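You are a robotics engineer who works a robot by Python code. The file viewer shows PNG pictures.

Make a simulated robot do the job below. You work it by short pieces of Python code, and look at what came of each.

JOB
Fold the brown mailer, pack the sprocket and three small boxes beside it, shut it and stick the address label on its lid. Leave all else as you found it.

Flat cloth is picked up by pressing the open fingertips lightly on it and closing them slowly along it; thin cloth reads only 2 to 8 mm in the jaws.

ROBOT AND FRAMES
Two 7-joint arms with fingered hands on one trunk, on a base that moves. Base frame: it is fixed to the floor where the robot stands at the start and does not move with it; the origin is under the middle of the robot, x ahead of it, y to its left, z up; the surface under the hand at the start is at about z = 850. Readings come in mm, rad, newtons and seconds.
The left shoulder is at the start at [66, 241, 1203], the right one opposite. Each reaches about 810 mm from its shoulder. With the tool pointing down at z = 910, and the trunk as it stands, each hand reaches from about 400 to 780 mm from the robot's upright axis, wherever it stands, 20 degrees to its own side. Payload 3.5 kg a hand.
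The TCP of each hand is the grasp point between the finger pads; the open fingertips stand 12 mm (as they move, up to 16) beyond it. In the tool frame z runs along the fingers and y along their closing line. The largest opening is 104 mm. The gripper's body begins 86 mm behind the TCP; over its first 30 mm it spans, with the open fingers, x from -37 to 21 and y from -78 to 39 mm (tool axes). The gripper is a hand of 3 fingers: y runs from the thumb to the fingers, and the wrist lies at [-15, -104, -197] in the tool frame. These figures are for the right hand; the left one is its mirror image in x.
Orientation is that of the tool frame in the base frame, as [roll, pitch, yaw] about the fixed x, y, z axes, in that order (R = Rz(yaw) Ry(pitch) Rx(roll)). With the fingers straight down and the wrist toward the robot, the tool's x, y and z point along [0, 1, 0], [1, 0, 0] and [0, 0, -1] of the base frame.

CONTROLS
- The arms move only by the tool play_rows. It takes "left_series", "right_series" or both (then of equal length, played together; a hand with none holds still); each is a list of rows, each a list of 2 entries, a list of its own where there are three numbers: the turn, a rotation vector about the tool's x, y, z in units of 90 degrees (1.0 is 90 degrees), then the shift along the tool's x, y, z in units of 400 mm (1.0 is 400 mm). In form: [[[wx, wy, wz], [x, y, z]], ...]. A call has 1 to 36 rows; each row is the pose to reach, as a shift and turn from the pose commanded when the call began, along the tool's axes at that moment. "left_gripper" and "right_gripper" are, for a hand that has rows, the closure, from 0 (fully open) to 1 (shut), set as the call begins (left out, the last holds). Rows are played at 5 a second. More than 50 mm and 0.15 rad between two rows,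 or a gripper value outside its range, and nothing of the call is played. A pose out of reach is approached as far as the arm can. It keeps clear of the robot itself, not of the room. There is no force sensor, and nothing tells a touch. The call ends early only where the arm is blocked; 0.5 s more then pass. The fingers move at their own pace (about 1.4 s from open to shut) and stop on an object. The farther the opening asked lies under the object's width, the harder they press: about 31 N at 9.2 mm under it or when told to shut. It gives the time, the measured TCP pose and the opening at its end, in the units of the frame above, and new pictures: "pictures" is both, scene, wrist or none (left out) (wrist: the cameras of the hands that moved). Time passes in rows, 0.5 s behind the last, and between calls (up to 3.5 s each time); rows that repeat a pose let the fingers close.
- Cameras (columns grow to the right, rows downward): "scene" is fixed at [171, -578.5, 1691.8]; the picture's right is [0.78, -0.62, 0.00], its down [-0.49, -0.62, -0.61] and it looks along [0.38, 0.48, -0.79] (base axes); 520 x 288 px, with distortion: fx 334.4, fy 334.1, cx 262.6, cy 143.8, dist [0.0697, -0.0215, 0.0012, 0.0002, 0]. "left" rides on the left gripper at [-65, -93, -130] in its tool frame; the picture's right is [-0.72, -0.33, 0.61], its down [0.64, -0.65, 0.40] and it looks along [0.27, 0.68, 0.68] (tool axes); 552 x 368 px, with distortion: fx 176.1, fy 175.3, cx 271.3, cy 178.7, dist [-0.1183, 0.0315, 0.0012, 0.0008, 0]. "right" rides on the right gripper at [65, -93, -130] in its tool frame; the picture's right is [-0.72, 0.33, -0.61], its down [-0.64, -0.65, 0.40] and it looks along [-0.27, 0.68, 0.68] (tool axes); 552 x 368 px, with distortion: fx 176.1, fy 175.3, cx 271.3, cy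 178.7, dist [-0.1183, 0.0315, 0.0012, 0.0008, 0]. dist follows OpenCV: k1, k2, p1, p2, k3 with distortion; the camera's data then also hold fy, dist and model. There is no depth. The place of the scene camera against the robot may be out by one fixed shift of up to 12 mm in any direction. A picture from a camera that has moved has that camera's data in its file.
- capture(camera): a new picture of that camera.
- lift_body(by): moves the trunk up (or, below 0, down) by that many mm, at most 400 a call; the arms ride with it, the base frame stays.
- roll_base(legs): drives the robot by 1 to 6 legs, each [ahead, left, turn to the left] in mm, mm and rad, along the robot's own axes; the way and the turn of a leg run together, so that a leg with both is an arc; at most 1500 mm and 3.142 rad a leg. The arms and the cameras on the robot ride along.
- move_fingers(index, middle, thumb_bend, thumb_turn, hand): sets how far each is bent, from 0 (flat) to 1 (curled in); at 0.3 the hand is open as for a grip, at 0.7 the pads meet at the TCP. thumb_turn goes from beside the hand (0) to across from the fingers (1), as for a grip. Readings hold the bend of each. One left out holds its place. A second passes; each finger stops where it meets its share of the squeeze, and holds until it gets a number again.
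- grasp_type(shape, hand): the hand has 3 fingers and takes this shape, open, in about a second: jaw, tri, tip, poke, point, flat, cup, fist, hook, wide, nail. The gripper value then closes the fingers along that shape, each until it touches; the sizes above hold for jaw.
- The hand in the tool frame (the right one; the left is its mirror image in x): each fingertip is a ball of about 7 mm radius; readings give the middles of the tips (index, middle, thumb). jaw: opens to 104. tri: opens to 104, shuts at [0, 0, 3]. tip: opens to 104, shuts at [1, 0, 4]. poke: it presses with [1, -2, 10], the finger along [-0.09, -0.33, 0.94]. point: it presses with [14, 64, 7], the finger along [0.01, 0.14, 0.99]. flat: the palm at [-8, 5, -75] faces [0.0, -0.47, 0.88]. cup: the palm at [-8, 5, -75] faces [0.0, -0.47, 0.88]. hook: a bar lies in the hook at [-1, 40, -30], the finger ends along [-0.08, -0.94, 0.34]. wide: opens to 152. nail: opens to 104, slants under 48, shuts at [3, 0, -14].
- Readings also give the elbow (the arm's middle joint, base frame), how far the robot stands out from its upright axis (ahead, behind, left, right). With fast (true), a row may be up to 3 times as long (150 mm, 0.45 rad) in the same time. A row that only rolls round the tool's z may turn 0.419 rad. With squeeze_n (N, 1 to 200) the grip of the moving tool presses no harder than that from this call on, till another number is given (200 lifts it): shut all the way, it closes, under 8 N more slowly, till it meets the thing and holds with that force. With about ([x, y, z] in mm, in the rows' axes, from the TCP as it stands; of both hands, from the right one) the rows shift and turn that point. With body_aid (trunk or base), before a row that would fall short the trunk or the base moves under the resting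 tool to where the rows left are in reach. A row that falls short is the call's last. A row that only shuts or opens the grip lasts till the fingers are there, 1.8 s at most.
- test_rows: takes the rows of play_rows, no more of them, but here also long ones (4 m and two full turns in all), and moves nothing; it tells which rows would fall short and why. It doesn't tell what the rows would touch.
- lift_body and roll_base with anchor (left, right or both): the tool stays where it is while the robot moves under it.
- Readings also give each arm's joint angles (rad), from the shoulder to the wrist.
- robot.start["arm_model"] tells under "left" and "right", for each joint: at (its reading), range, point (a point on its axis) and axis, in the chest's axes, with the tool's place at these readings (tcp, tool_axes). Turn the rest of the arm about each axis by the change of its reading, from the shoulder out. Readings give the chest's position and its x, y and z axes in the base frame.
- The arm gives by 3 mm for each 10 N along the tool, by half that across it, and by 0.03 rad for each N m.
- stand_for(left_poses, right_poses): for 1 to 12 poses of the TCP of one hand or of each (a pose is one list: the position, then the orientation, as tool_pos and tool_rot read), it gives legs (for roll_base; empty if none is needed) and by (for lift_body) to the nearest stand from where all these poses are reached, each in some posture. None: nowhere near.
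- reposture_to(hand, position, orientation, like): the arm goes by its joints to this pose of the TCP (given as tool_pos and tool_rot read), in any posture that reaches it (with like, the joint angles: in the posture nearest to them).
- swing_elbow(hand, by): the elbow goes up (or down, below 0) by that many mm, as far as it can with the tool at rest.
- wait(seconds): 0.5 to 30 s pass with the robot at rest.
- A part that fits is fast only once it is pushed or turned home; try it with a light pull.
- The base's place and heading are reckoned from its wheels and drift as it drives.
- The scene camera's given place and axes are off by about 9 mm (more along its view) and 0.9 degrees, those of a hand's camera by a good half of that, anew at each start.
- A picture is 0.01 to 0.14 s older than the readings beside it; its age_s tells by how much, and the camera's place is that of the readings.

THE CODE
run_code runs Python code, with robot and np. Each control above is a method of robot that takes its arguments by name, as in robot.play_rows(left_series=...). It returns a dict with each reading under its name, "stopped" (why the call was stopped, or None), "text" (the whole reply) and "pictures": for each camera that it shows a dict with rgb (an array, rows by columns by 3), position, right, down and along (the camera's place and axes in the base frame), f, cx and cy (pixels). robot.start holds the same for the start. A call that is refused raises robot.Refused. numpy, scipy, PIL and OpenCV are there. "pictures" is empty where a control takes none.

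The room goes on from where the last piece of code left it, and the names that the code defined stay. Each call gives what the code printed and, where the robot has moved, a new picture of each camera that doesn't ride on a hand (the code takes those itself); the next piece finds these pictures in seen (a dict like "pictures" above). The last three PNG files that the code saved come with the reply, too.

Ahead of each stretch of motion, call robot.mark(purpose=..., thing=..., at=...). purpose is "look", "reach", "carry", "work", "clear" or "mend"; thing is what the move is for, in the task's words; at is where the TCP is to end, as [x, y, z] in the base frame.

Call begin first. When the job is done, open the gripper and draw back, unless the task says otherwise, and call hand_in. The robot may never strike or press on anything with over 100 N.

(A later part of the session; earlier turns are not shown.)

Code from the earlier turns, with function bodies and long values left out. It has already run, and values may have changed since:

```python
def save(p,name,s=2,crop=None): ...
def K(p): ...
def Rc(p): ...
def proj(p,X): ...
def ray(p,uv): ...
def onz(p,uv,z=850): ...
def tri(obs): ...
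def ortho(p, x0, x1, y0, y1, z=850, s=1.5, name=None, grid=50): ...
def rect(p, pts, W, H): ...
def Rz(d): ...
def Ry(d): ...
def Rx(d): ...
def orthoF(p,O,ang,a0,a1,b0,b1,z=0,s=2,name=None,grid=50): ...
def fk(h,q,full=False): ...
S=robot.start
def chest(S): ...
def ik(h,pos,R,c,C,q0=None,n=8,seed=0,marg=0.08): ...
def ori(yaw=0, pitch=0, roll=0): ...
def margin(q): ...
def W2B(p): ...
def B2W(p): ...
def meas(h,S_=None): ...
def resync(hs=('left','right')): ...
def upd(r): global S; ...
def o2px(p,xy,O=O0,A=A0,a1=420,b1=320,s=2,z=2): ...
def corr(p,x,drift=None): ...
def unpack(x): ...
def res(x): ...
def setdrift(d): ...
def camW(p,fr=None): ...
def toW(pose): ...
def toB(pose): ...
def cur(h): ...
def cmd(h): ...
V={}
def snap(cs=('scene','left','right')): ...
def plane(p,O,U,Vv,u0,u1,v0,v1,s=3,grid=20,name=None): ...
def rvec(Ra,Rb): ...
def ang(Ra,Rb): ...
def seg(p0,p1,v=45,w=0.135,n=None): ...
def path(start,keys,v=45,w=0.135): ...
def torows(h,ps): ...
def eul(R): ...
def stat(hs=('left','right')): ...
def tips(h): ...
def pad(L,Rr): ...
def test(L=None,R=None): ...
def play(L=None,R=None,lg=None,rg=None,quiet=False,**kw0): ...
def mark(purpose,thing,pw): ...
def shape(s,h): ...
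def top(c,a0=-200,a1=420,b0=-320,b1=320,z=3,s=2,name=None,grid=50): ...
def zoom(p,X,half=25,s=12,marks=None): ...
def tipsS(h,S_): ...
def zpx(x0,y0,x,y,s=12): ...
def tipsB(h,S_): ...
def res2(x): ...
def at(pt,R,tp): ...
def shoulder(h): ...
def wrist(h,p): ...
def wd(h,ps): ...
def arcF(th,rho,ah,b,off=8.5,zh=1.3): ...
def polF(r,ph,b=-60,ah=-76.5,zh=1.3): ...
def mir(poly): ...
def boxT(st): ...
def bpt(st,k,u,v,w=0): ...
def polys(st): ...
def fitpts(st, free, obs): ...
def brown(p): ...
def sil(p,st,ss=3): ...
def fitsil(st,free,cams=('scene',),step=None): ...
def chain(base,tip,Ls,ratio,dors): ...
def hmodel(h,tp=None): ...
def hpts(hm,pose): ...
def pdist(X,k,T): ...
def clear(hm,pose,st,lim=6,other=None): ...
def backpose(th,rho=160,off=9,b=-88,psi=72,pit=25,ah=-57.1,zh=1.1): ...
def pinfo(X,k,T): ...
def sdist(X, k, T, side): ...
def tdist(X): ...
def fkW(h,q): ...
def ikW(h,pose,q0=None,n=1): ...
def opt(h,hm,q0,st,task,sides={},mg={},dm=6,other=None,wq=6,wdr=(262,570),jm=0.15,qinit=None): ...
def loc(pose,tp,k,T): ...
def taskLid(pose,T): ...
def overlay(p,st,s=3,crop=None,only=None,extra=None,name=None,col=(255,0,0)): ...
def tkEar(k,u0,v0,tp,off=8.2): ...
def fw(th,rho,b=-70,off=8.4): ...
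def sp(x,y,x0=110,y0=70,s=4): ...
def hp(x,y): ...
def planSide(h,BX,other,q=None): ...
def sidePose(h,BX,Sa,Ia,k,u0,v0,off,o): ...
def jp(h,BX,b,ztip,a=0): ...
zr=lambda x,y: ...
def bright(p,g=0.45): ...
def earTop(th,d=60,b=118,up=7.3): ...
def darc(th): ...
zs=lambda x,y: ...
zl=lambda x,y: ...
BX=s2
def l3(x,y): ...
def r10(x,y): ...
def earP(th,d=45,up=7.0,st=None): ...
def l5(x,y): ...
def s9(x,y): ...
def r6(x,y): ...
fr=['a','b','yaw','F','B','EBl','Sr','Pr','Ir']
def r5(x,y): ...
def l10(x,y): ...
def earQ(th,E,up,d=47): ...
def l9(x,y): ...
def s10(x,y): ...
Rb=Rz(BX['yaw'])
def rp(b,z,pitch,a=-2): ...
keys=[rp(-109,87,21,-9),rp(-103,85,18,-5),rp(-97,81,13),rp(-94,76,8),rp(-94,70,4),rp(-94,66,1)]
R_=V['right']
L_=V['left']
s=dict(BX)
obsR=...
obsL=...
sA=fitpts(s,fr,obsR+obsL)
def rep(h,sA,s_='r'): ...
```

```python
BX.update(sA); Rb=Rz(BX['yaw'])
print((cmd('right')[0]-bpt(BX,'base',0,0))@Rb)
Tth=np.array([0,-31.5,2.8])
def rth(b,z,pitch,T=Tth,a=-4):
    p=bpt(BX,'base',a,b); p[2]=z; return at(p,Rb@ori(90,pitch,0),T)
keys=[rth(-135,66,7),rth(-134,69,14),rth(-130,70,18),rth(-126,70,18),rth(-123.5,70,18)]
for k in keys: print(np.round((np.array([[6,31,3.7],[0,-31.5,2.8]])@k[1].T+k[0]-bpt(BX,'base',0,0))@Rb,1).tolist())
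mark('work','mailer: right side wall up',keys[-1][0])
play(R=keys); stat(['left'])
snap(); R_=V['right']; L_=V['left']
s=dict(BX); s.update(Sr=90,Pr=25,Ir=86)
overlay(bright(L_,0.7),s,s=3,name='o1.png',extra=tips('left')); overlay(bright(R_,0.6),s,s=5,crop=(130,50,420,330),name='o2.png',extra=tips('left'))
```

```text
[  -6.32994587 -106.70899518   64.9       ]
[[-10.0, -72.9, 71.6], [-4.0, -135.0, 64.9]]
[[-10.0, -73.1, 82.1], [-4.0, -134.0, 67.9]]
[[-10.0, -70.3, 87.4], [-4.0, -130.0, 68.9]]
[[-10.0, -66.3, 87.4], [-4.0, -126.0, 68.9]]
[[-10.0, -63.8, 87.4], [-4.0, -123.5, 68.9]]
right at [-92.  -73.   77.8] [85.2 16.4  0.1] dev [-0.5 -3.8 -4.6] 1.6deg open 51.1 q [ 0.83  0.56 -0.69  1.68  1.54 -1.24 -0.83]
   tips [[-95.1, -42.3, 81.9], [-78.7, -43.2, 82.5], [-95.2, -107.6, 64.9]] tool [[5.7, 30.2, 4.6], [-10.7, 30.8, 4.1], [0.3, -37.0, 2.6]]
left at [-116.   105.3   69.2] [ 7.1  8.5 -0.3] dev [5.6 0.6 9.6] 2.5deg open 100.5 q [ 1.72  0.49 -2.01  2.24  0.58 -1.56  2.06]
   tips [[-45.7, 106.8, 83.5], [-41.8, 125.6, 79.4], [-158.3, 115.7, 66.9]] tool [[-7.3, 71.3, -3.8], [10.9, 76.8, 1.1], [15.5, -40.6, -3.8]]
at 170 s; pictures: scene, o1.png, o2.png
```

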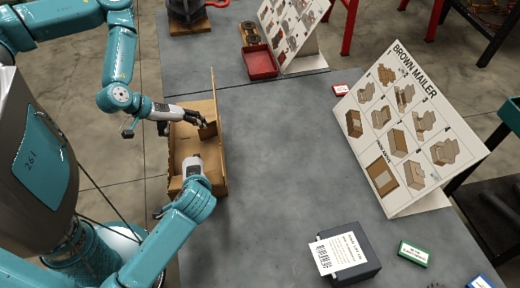

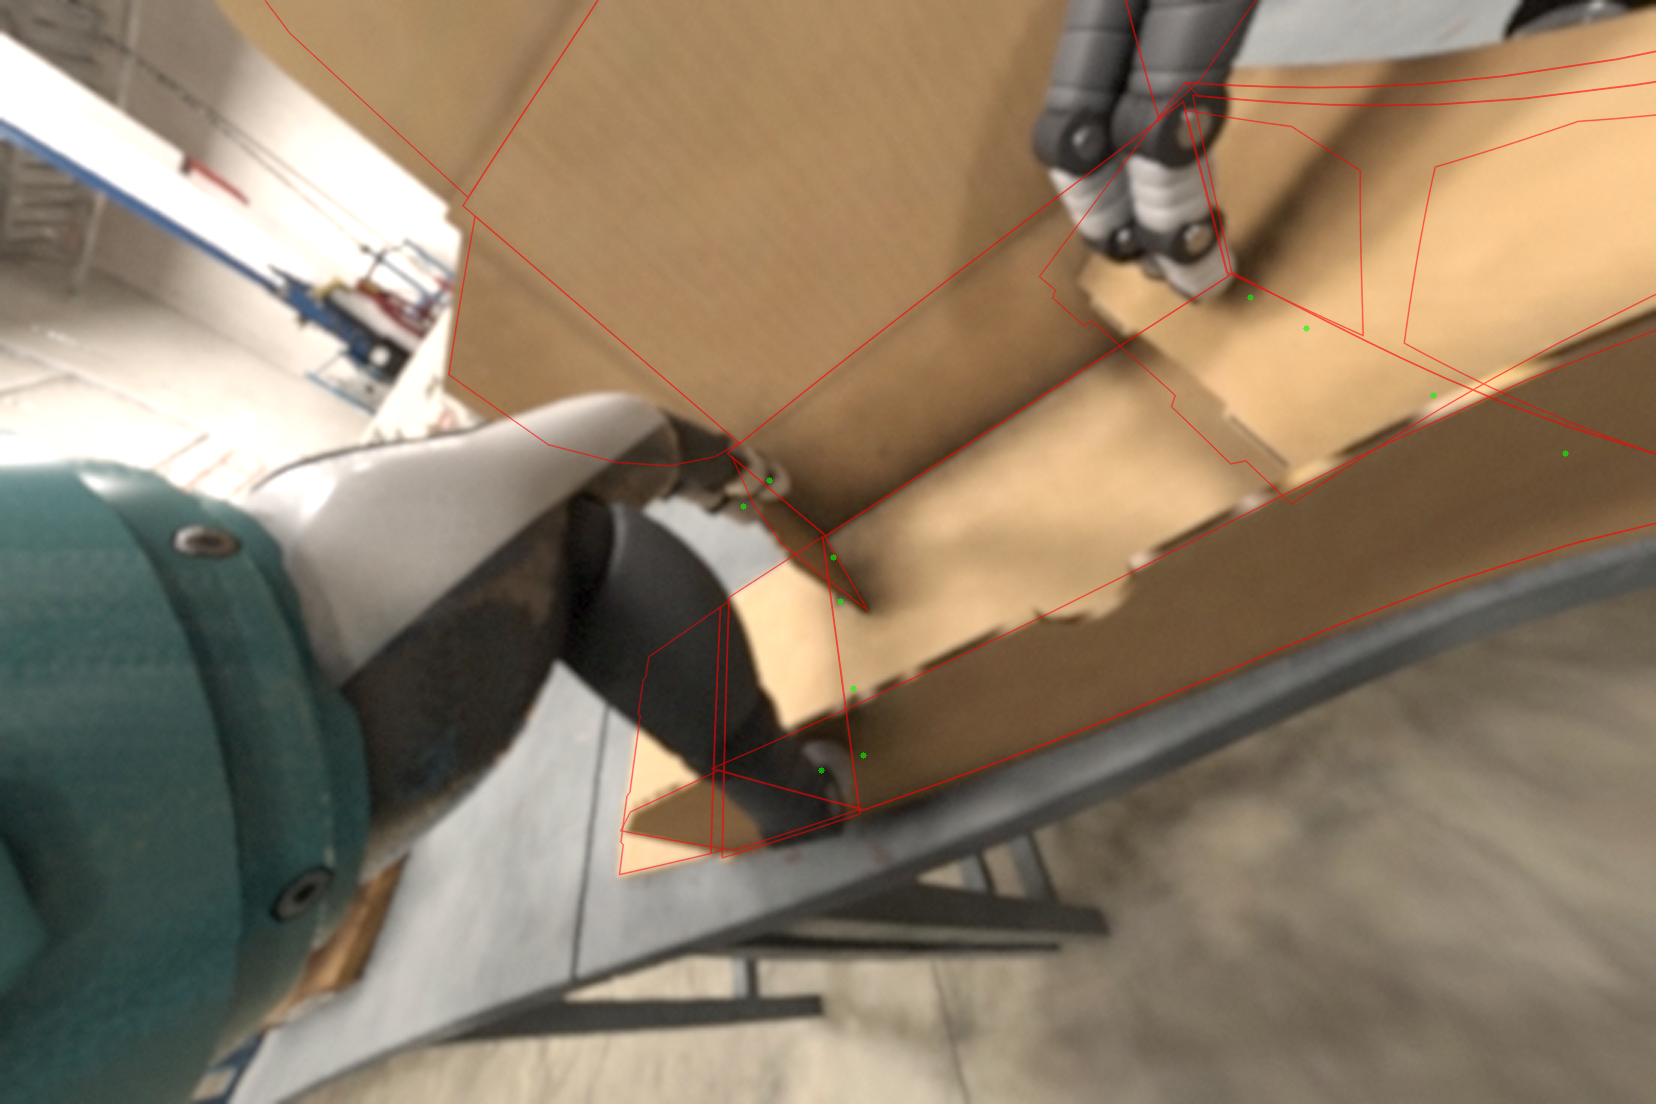

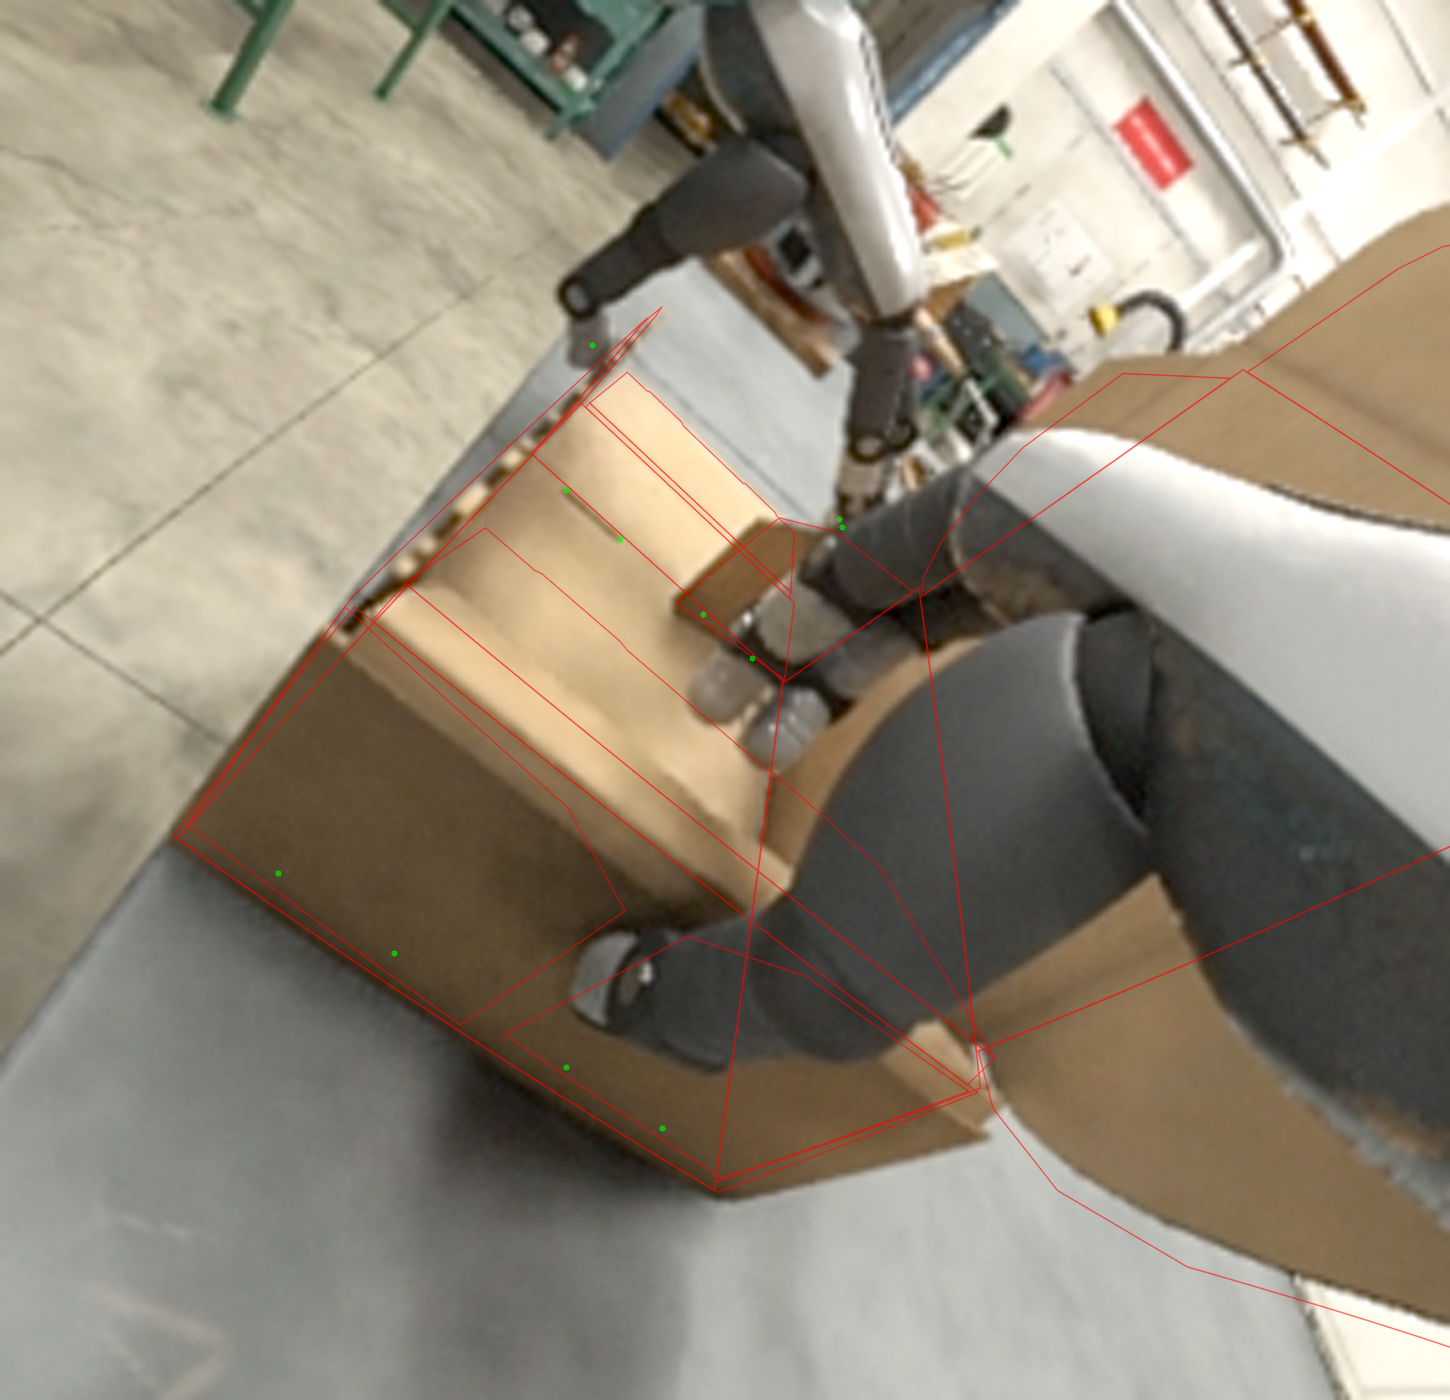

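```python
pR,RR=cmd('right'); d=Rb@np.array([0,1,0.])
keys=[(pR+d*x,RR) for x in (3,6,8.5)]
mark('work','mailer: right side wall up',keys[-1][0])
play(R=keys); stat(['left'])
snap(); R_=V['right']; L_=V['left']
s=dict(BX); s.update(Sr=90,Pr=40,Ir=88)
overlay(bright(L_,0.7),s,s=3,name='o1.png',extra=tips('left')); overlay(bright(R_,0.6),s,s=5,crop=(130,50,420,330),name='o2.png',extra=tips('left'))
```

```text
right at [-90.6 -64.9  77.4] [85.3 16.4  0.2] dev [ 0.2 -4.2 -5. ] 1.7deg open 45.5 q [ 0.84  0.54 -0.7   1.68  1.52 -1.23 -0.82]
   tips [[-93.7, -34.3, 81.5], [-77.4, -35.2, 82.1], [-91.7, -93.5, 66.0]] tool [[5.7, 30.2, 4.6], [-10.7, 30.8, 4.1], [-1.3, -30.6, 2.9]]
left at [-115.3  105.8   69.2] [ 7.2  8.5 -0.3] dev [6.3 1.1 9.6] 2.5deg open 100.6 q [ 1.72  0.49 -2.01  2.24  0.58 -1.56  2.06]
   tips [[-44.9, 107.4, 83.5], [-42.2, 126.5, 80.0], [-157.6, 117.0, 67.3]] tool [[-7.3, 71.3, -3.8], [11.3, 75.9, 0.3], [16.4, -40.4, -4.2]]
at 171 s; pictures: scene, o1.png, o2.png
```

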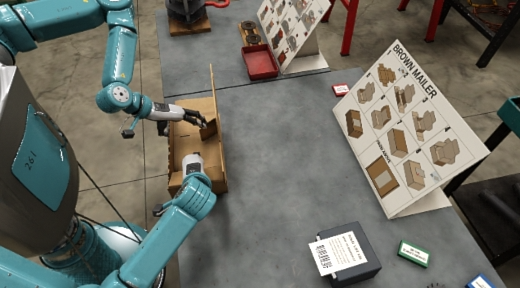

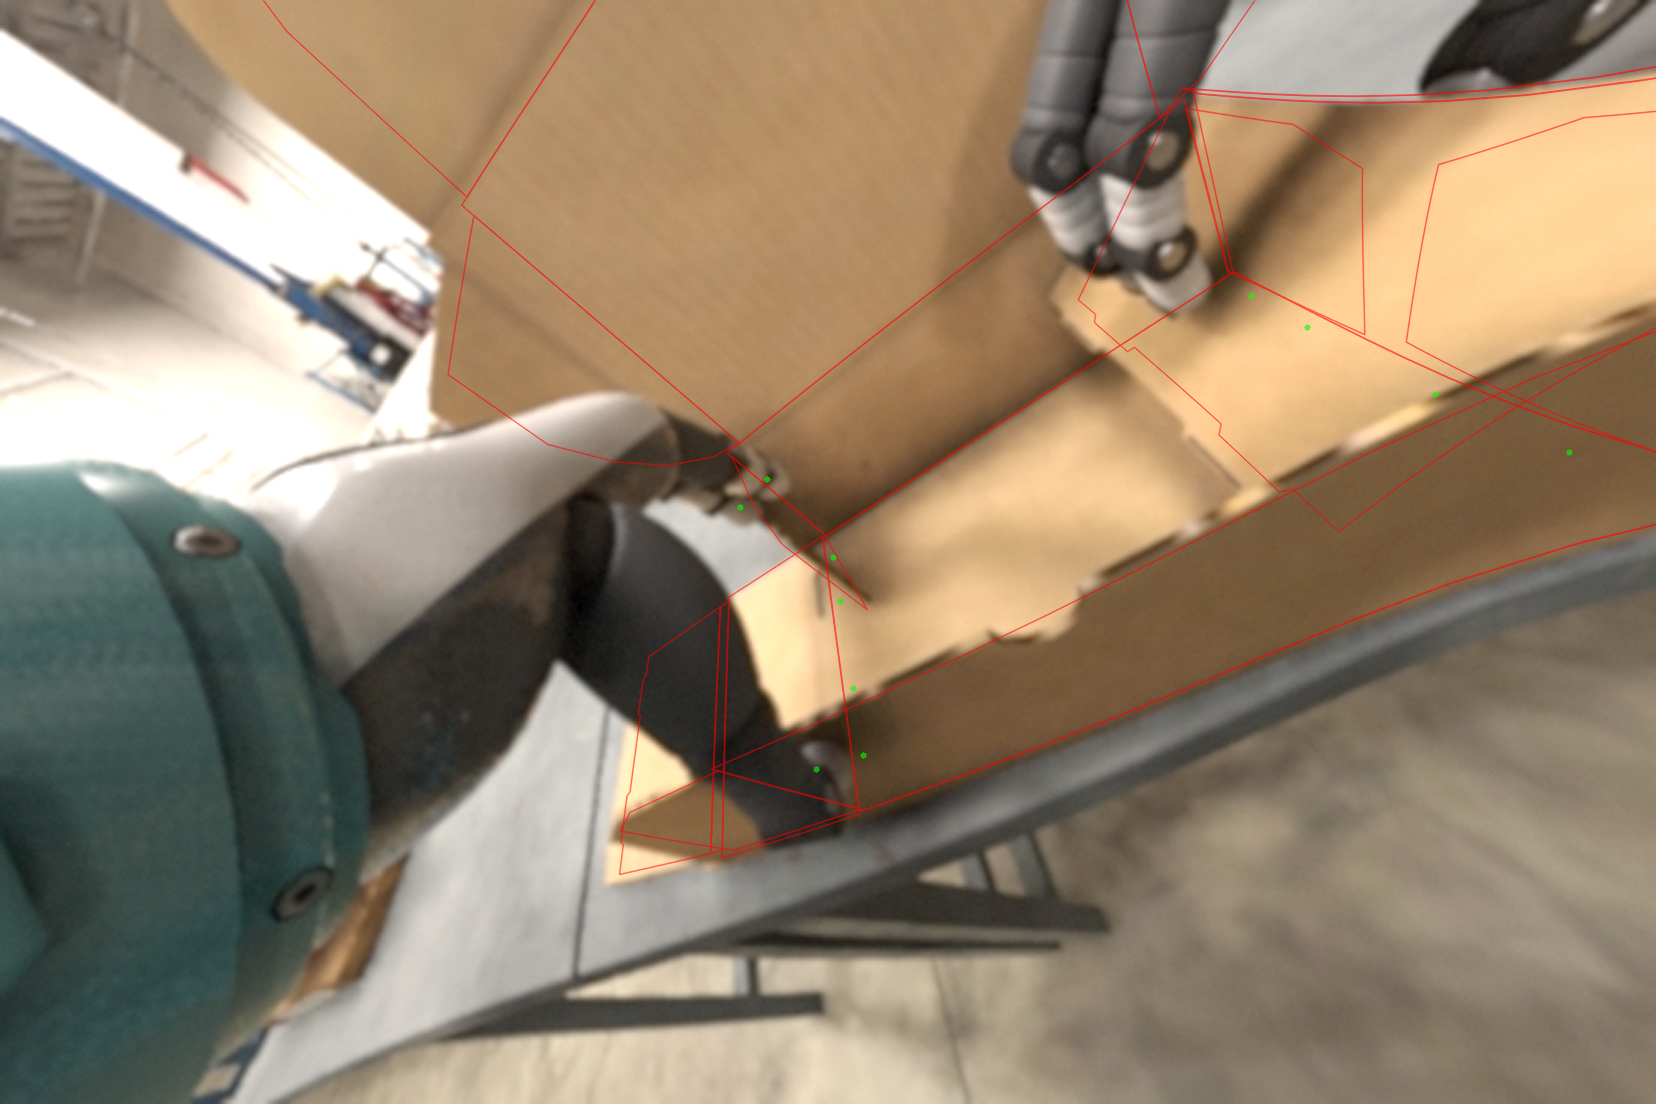

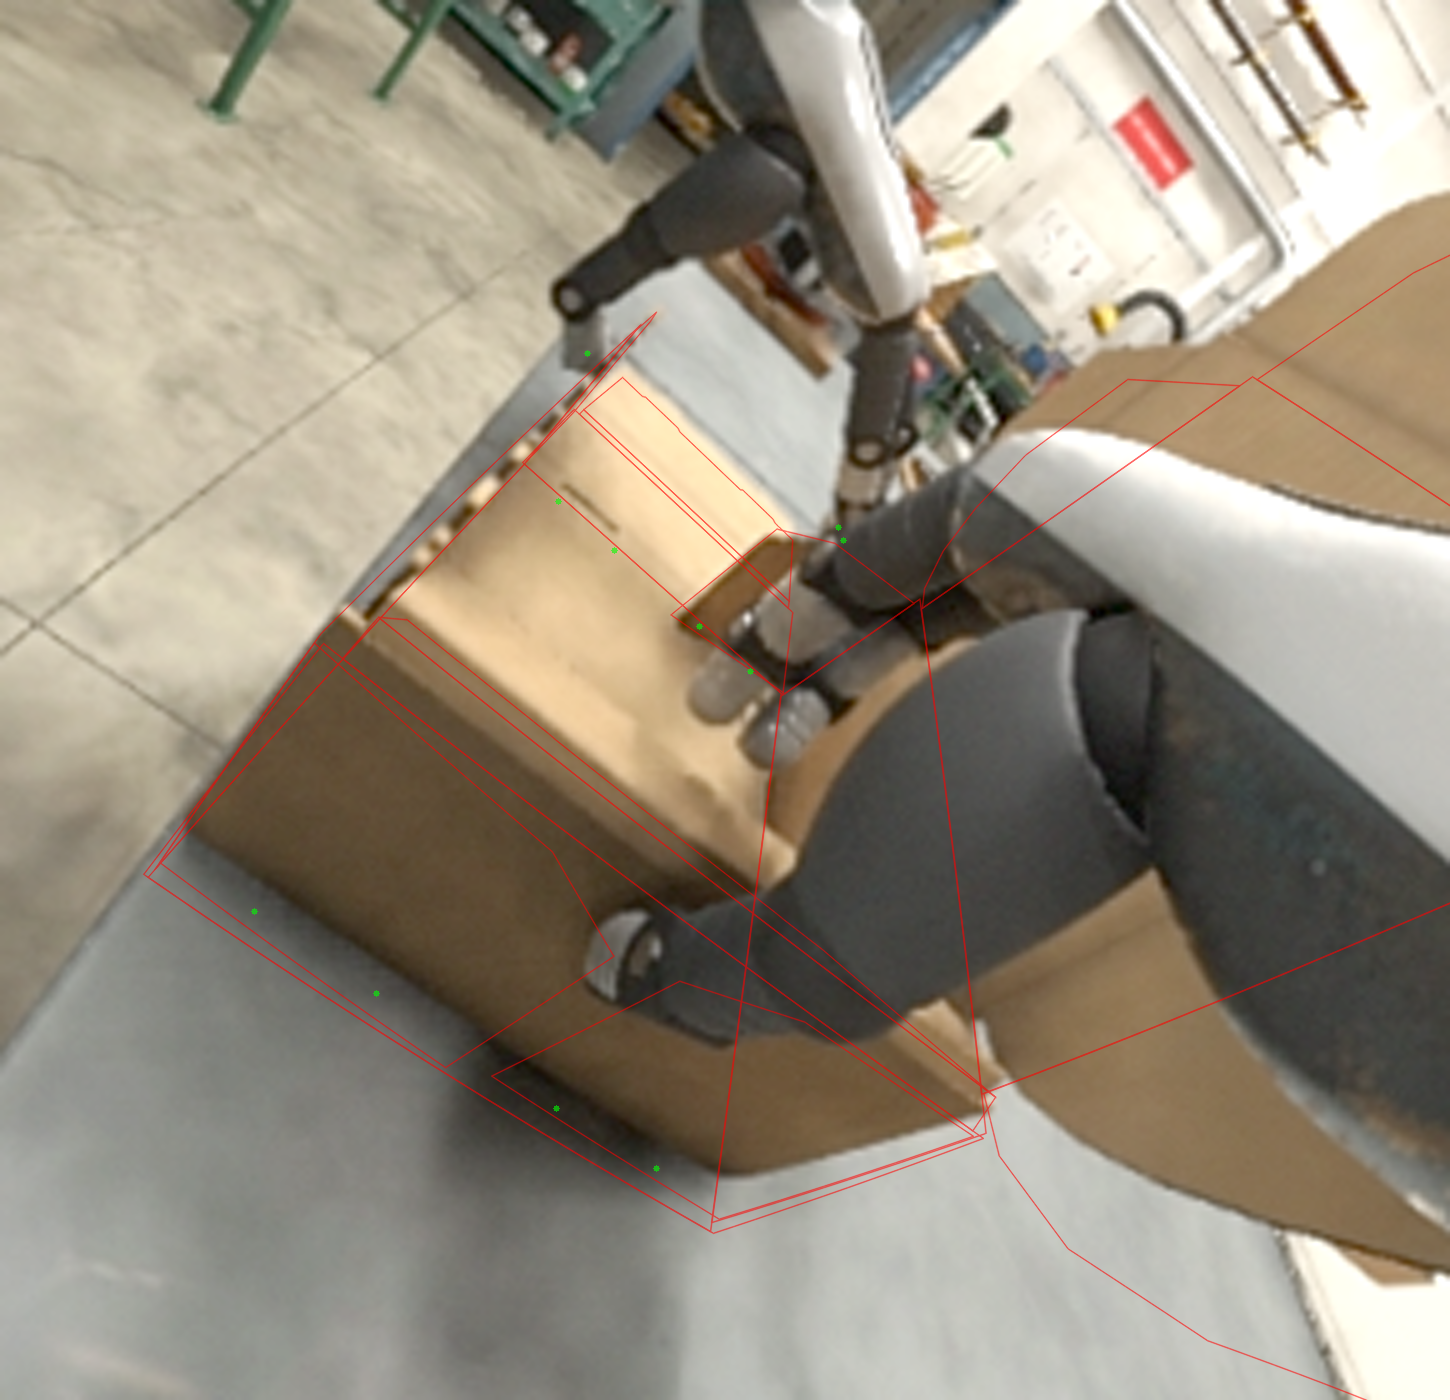

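```python
obsR=[(R_,'base',-77.5,-119,r5(183,828)),(R_,'base',77.5,-119,r5(735,1175)),(R_,'Sr',-77.5,-197,r5(342,612)),(R_,'Sr',77.5,-197,r5(992,1105)),(R_,'Ir',-74,-205,r5(385,608)),(R_,'Ir',74,-205,r5(1005,1082)),(R_,'Il',-70.5,280.3,r5(624,360)),(R_,'base',-55,111.7,r5(565,485)),(R_,'base',-25,111.7,r5(619,531)),(R_,'EBl',79,187,r5(677,625)),(R_,'EFl',-149,165,r5(658,315))]
obsL=[(L_,'EBl',79,187,l3(868,602)),(L_,'Ir',70.5,-280.3,l3(1053,293)),(L_,'Il',-70.5,280.3,l3(605,885)),(L_,'EFl',-138,187,l3(610,838)),(L_,'L',302,107,l3(441,262)),(L_,'base',25,111.7,l3(820,615))]
s=dict(BX); s['b']=38
sA=fitpts(s,fr,obsR+obsL); rep('right',sA)
T=boxT(sA); print([np.round(loc(cur('left'),S['left_fingertips'][i],k,T),1) for i,k in ((1,'EBl'),(2,'F'),(2,'base'))], S['left_bend'])
overlay(bright(L_,0.7),sA,s=3,name='o1.png',extra=tips('left')); overlay(bright(R_,0.6),None,s=20,crop=(185,140,245,200),name='o2.png'); overlay(V['scene'],None,s=12,crop=(150,90,250,210),name='o3.png')
```

```text
{'a': -79.4, 'b': 39.9, 'yaw': -4.0, 'F': 92.0, 'B': 89.5, 'EBl': 120.7, 'Sr': 84.5, 'Pr': -1.4, 'Ir': 127.4} res [ 0.6  0.2 -2.6 -0.3  1.   2.3 -2.7 -1.   0.6  0.5 -0.8  0.4 -0.3  1.2 -0.1  0.5 -0.5  0.6 -0.3  0.1  1.4 -1.2  0.1  0.1 -0.2  0.4 -0.7  0.6 -3.5 -0.6 -3.6
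 -6.3 -0.6  1.2]
[array([ -9.1, -75. ,  80.4]), array([  -9.1, -252.5,  -20.8]), array([  -9.1, -193.9,   50.5])]
[array([  7.3, -74.8,  81. ]), array([   7.3, -252.4,  -21.5]), array([   7.3, -194.5,   50.8])]
[array([  -2.9, -133.9,   64.9]), array([  -2.9, -209.7,   22.4]), array([  -2.9, -184.1,   -9.6])]
[[0.0, -125.6, 78.6], [0.0, -126.5, 86.6], [0.0, -61.9, 48.5]]
[array([155. , 168.6,  -0.7]), array([-142.5,   71.5,   -9.2]), array([-83.4,  71.5,  66.2])] [0.2, 0.2, 0.38, 1.0]
at 171 s; pictures: o1.png, o2.png, o3.png
```

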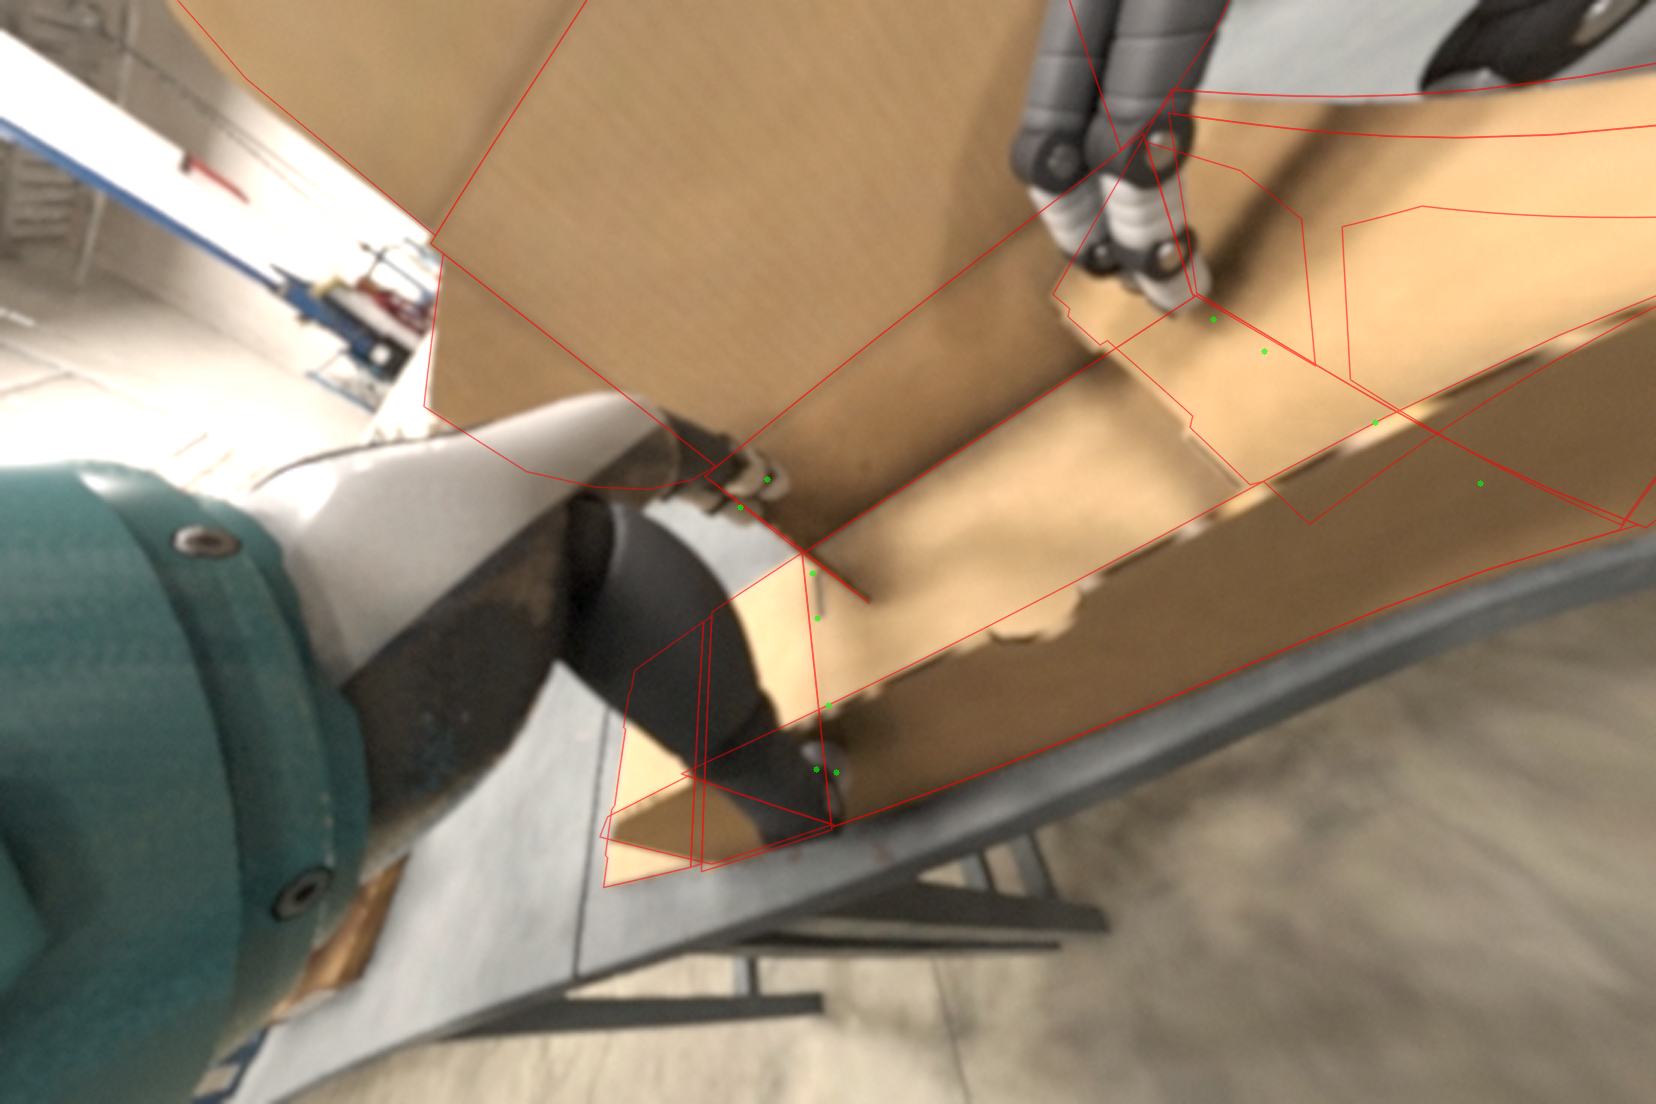

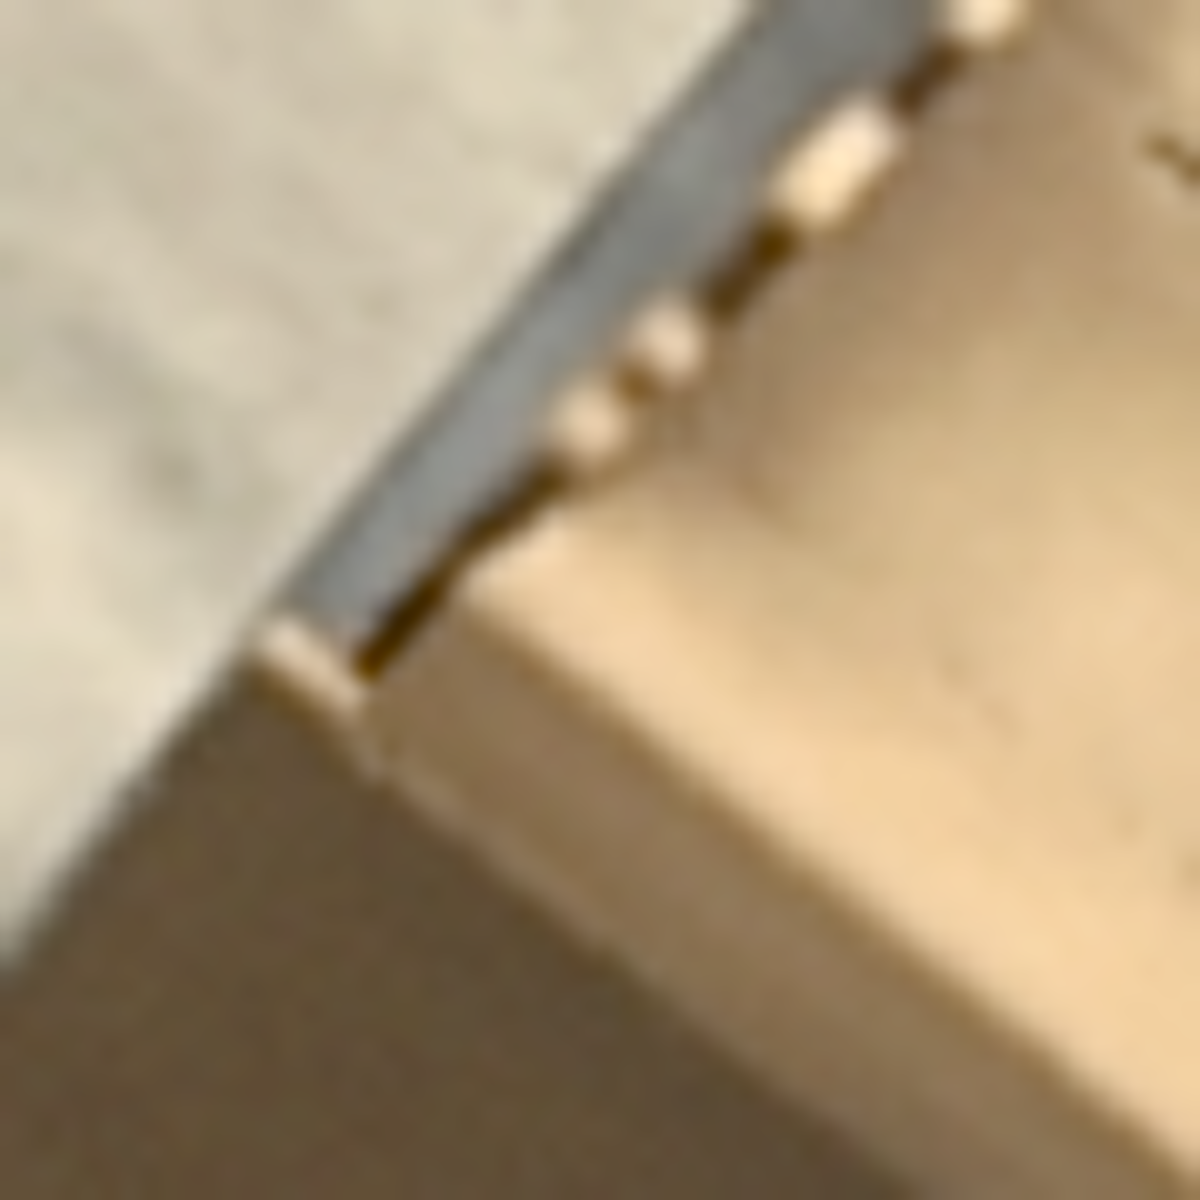

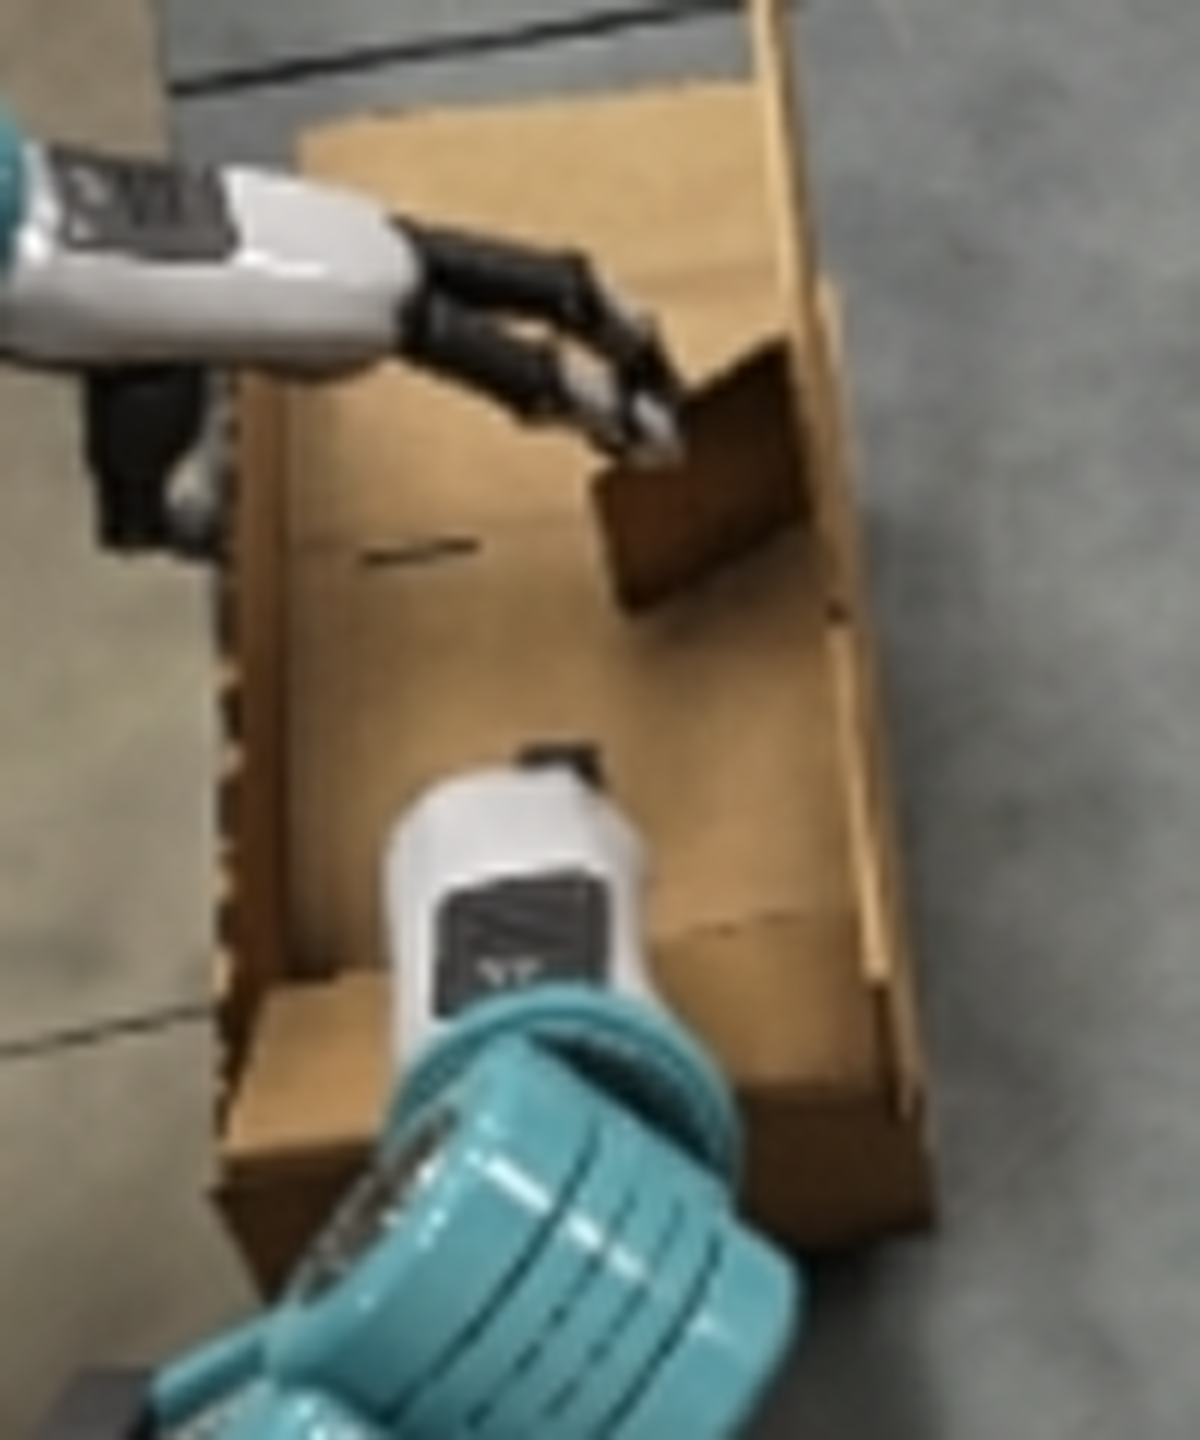

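```python
BX.update(sA); BX.update(Pr=40,Ir=86); Rb=Rz(BX['yaw'])
mark('mend','mailer: ease the front wall off the inner panel',cur('left')[0])
upd(robot.move_fingers(thumb_bend=0.345,hand='left')); stat(); print(S['left_bend'])
snap(); R_=V['right']; L_=V['left']
overlay(bright(L_,0.7),BX,s=3,name='o1.png',extra=tips('left')); overlay(bright(R_,0.6),BX,s=5,crop=(130,50,420,330),name='o2.png',extra=tips('left'))
```

```text
left at [-117.4  104.3   68. ] [ 7.   8.2 -0.3] dev [ 4.2 -0.4  8.4] 2.2deg open 116.9 q [ 1.72  0.49 -2.01  2.24  0.58 -1.56  2.06]
   tips [[-47.1, 105.7, 82.0], [-43.9, 127.1, 76.8], [-175.3, 107.4, 58.9]] tool [[-7.3, 71.3, -3.8], [13.5, 76.2, 2.1], [10.2, -57.8, 0.8]]
right at [-90.8 -62.3  76.4] [85.4 16.4  0.1] dev [-0.1 -1.6 -6. ] 1.6deg open 45.6 q [ 0.84  0.53 -0.7   1.67  1.52 -1.23 -0.82]
   tips [[-94.1, -31.7, 80.5], [-77.7, -32.6, 81.2], [-93.0, -91.0, 64.7]] tool [[5.7, 30.2, 4.6], [-10.7, 30.8, 4.1], [-0.2, -30.9, 3.1]]
[0.2, 0.2, 0.22, 1.0]
at 172 s; pictures: scene, o1.png, o2.png
```

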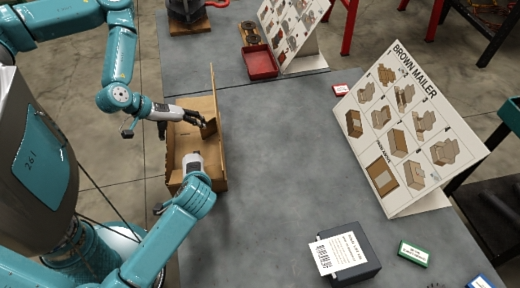

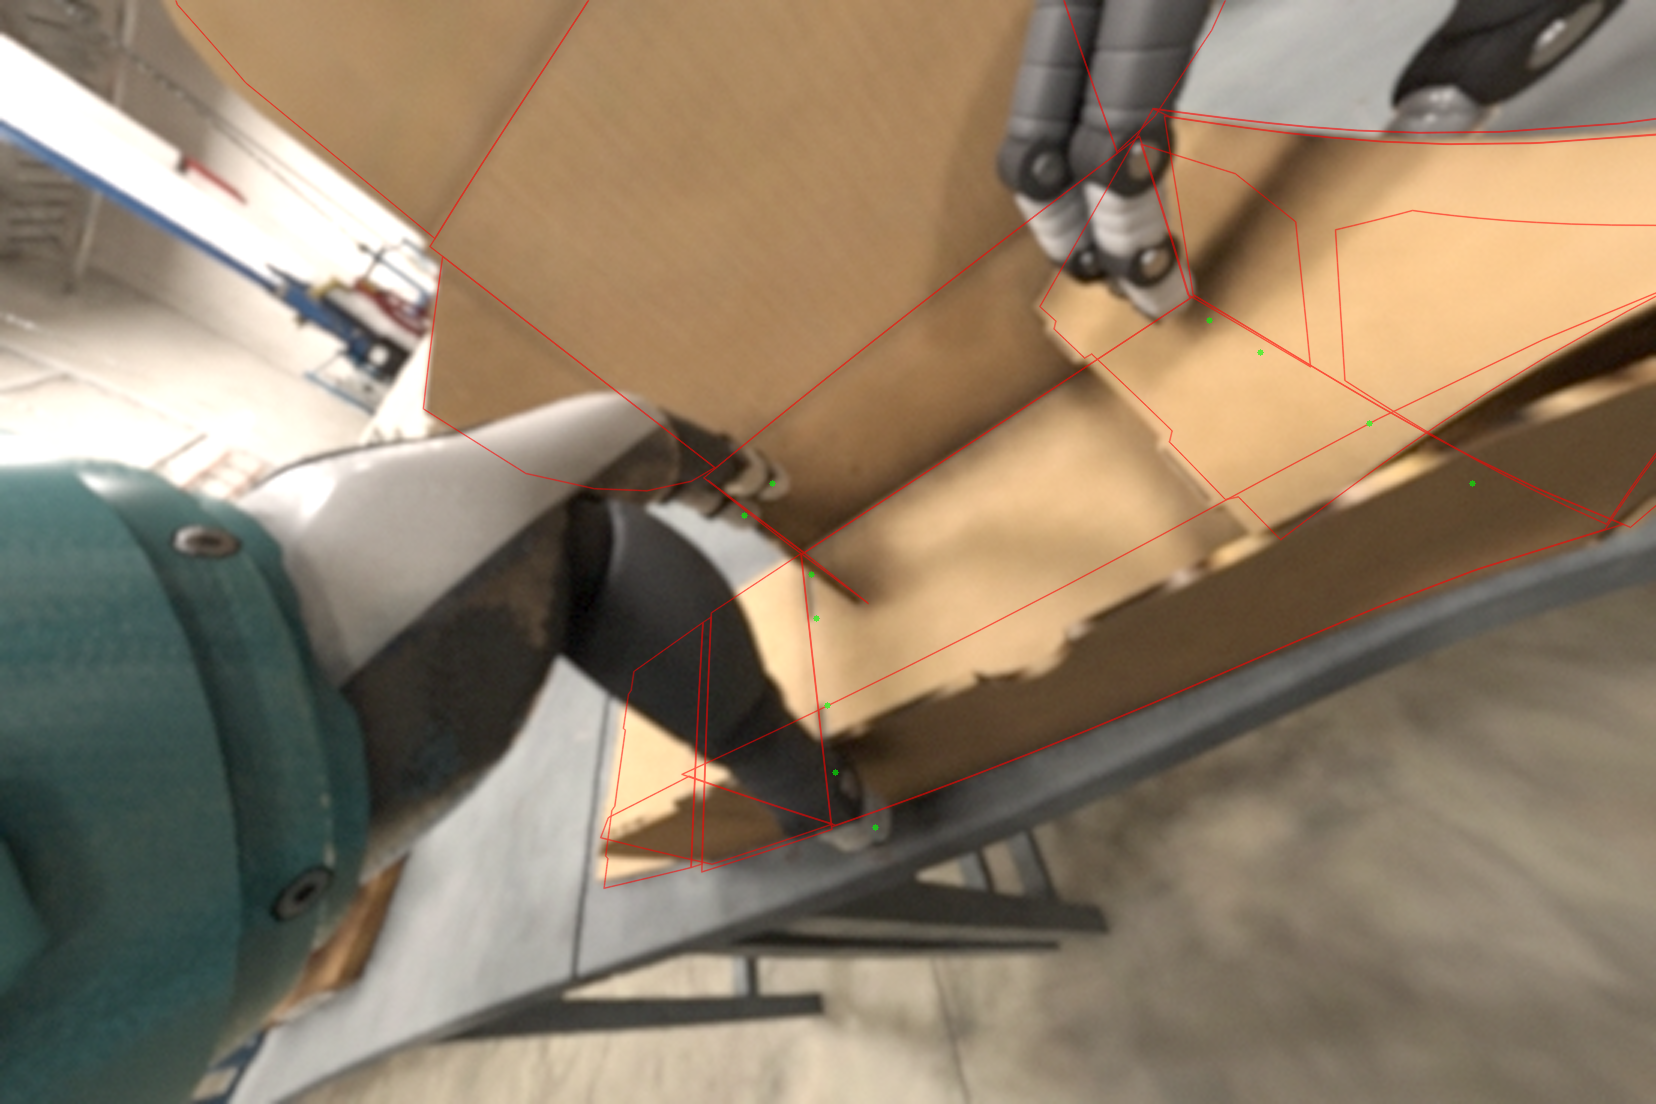

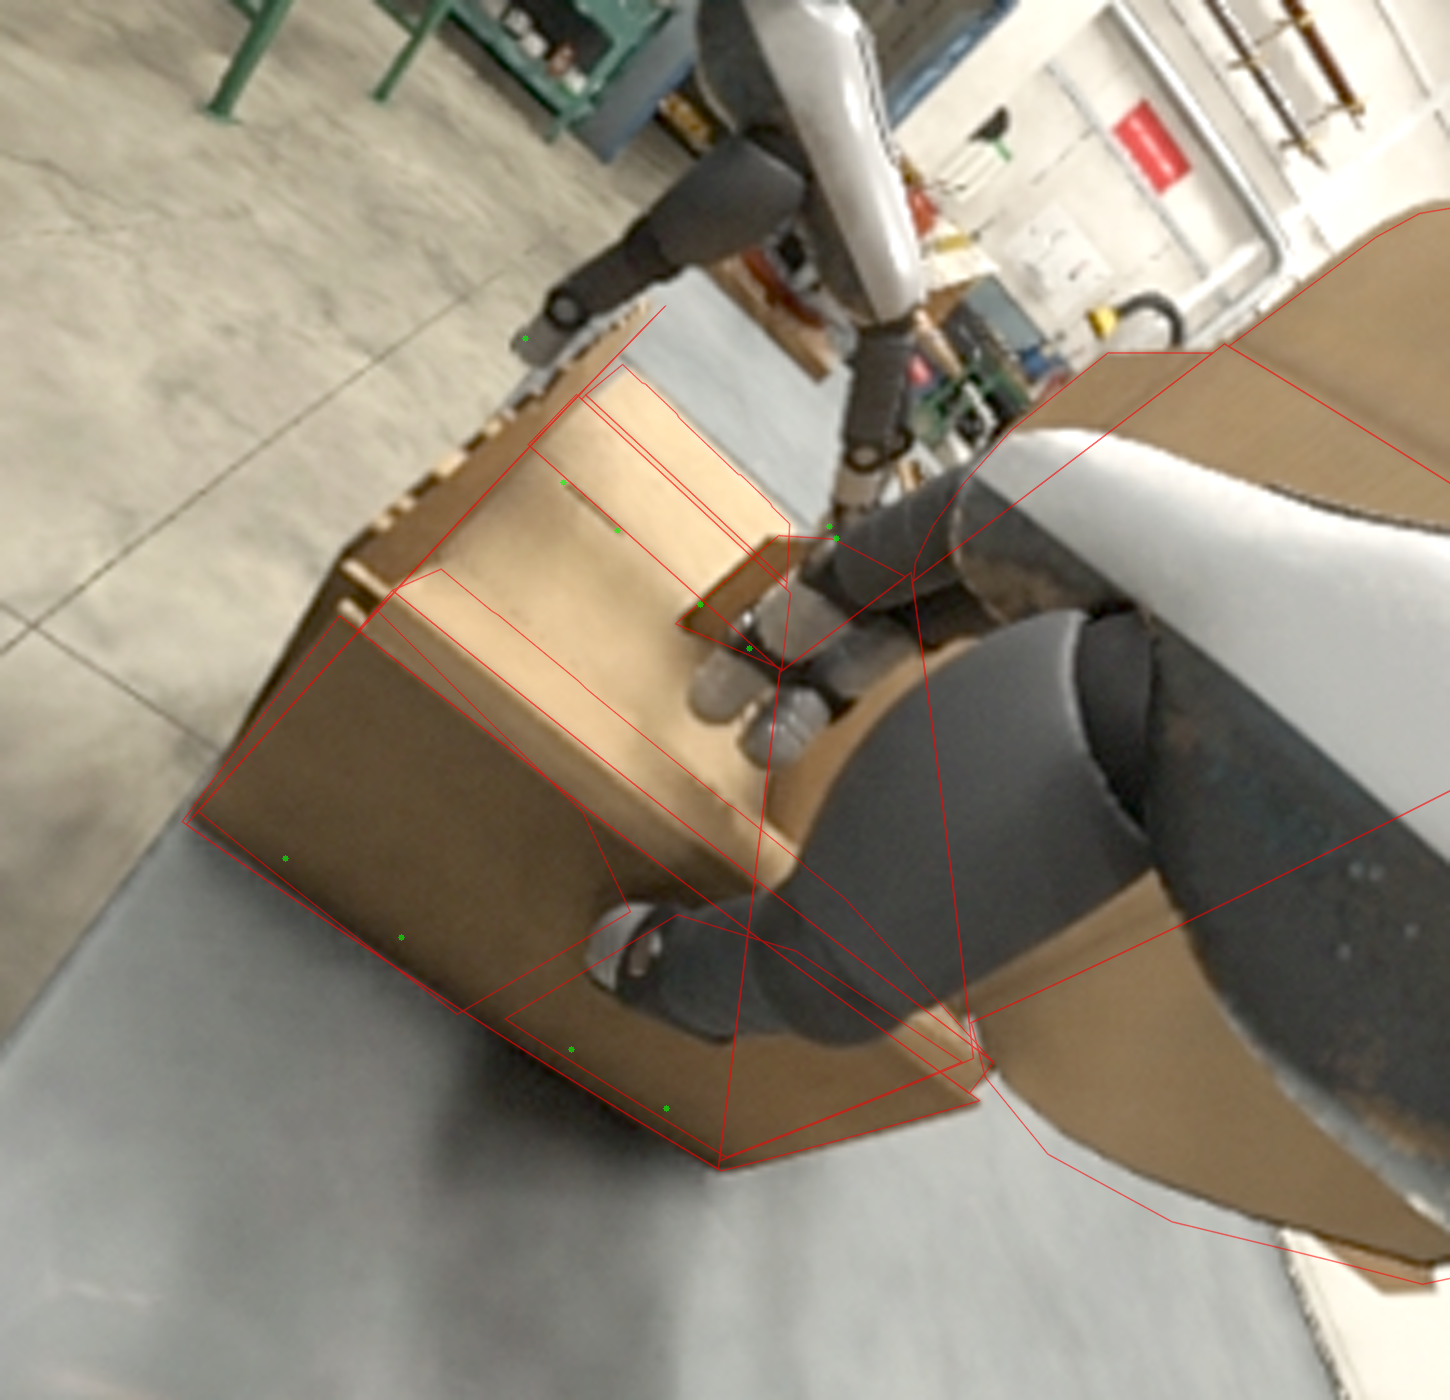

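```python
snap(); R_=V['right']; L_=V['left']
s=dict(BX); s.update(F=86,b=42)
overlay(bright(L_,0.7),s,s=3,name='o1.png',extra=tips('left')); overlay(bright(R_,0.6),s,s=5,crop=(130,50,420,330),name='o2.png',extra=tips('left')); overlay(bright(R_,0.6),None,s=18,crop=(295,225,365,295),name='o3.png')
```

```text
at 172 s; pictures: o1.png, o2.png, o3.png
```

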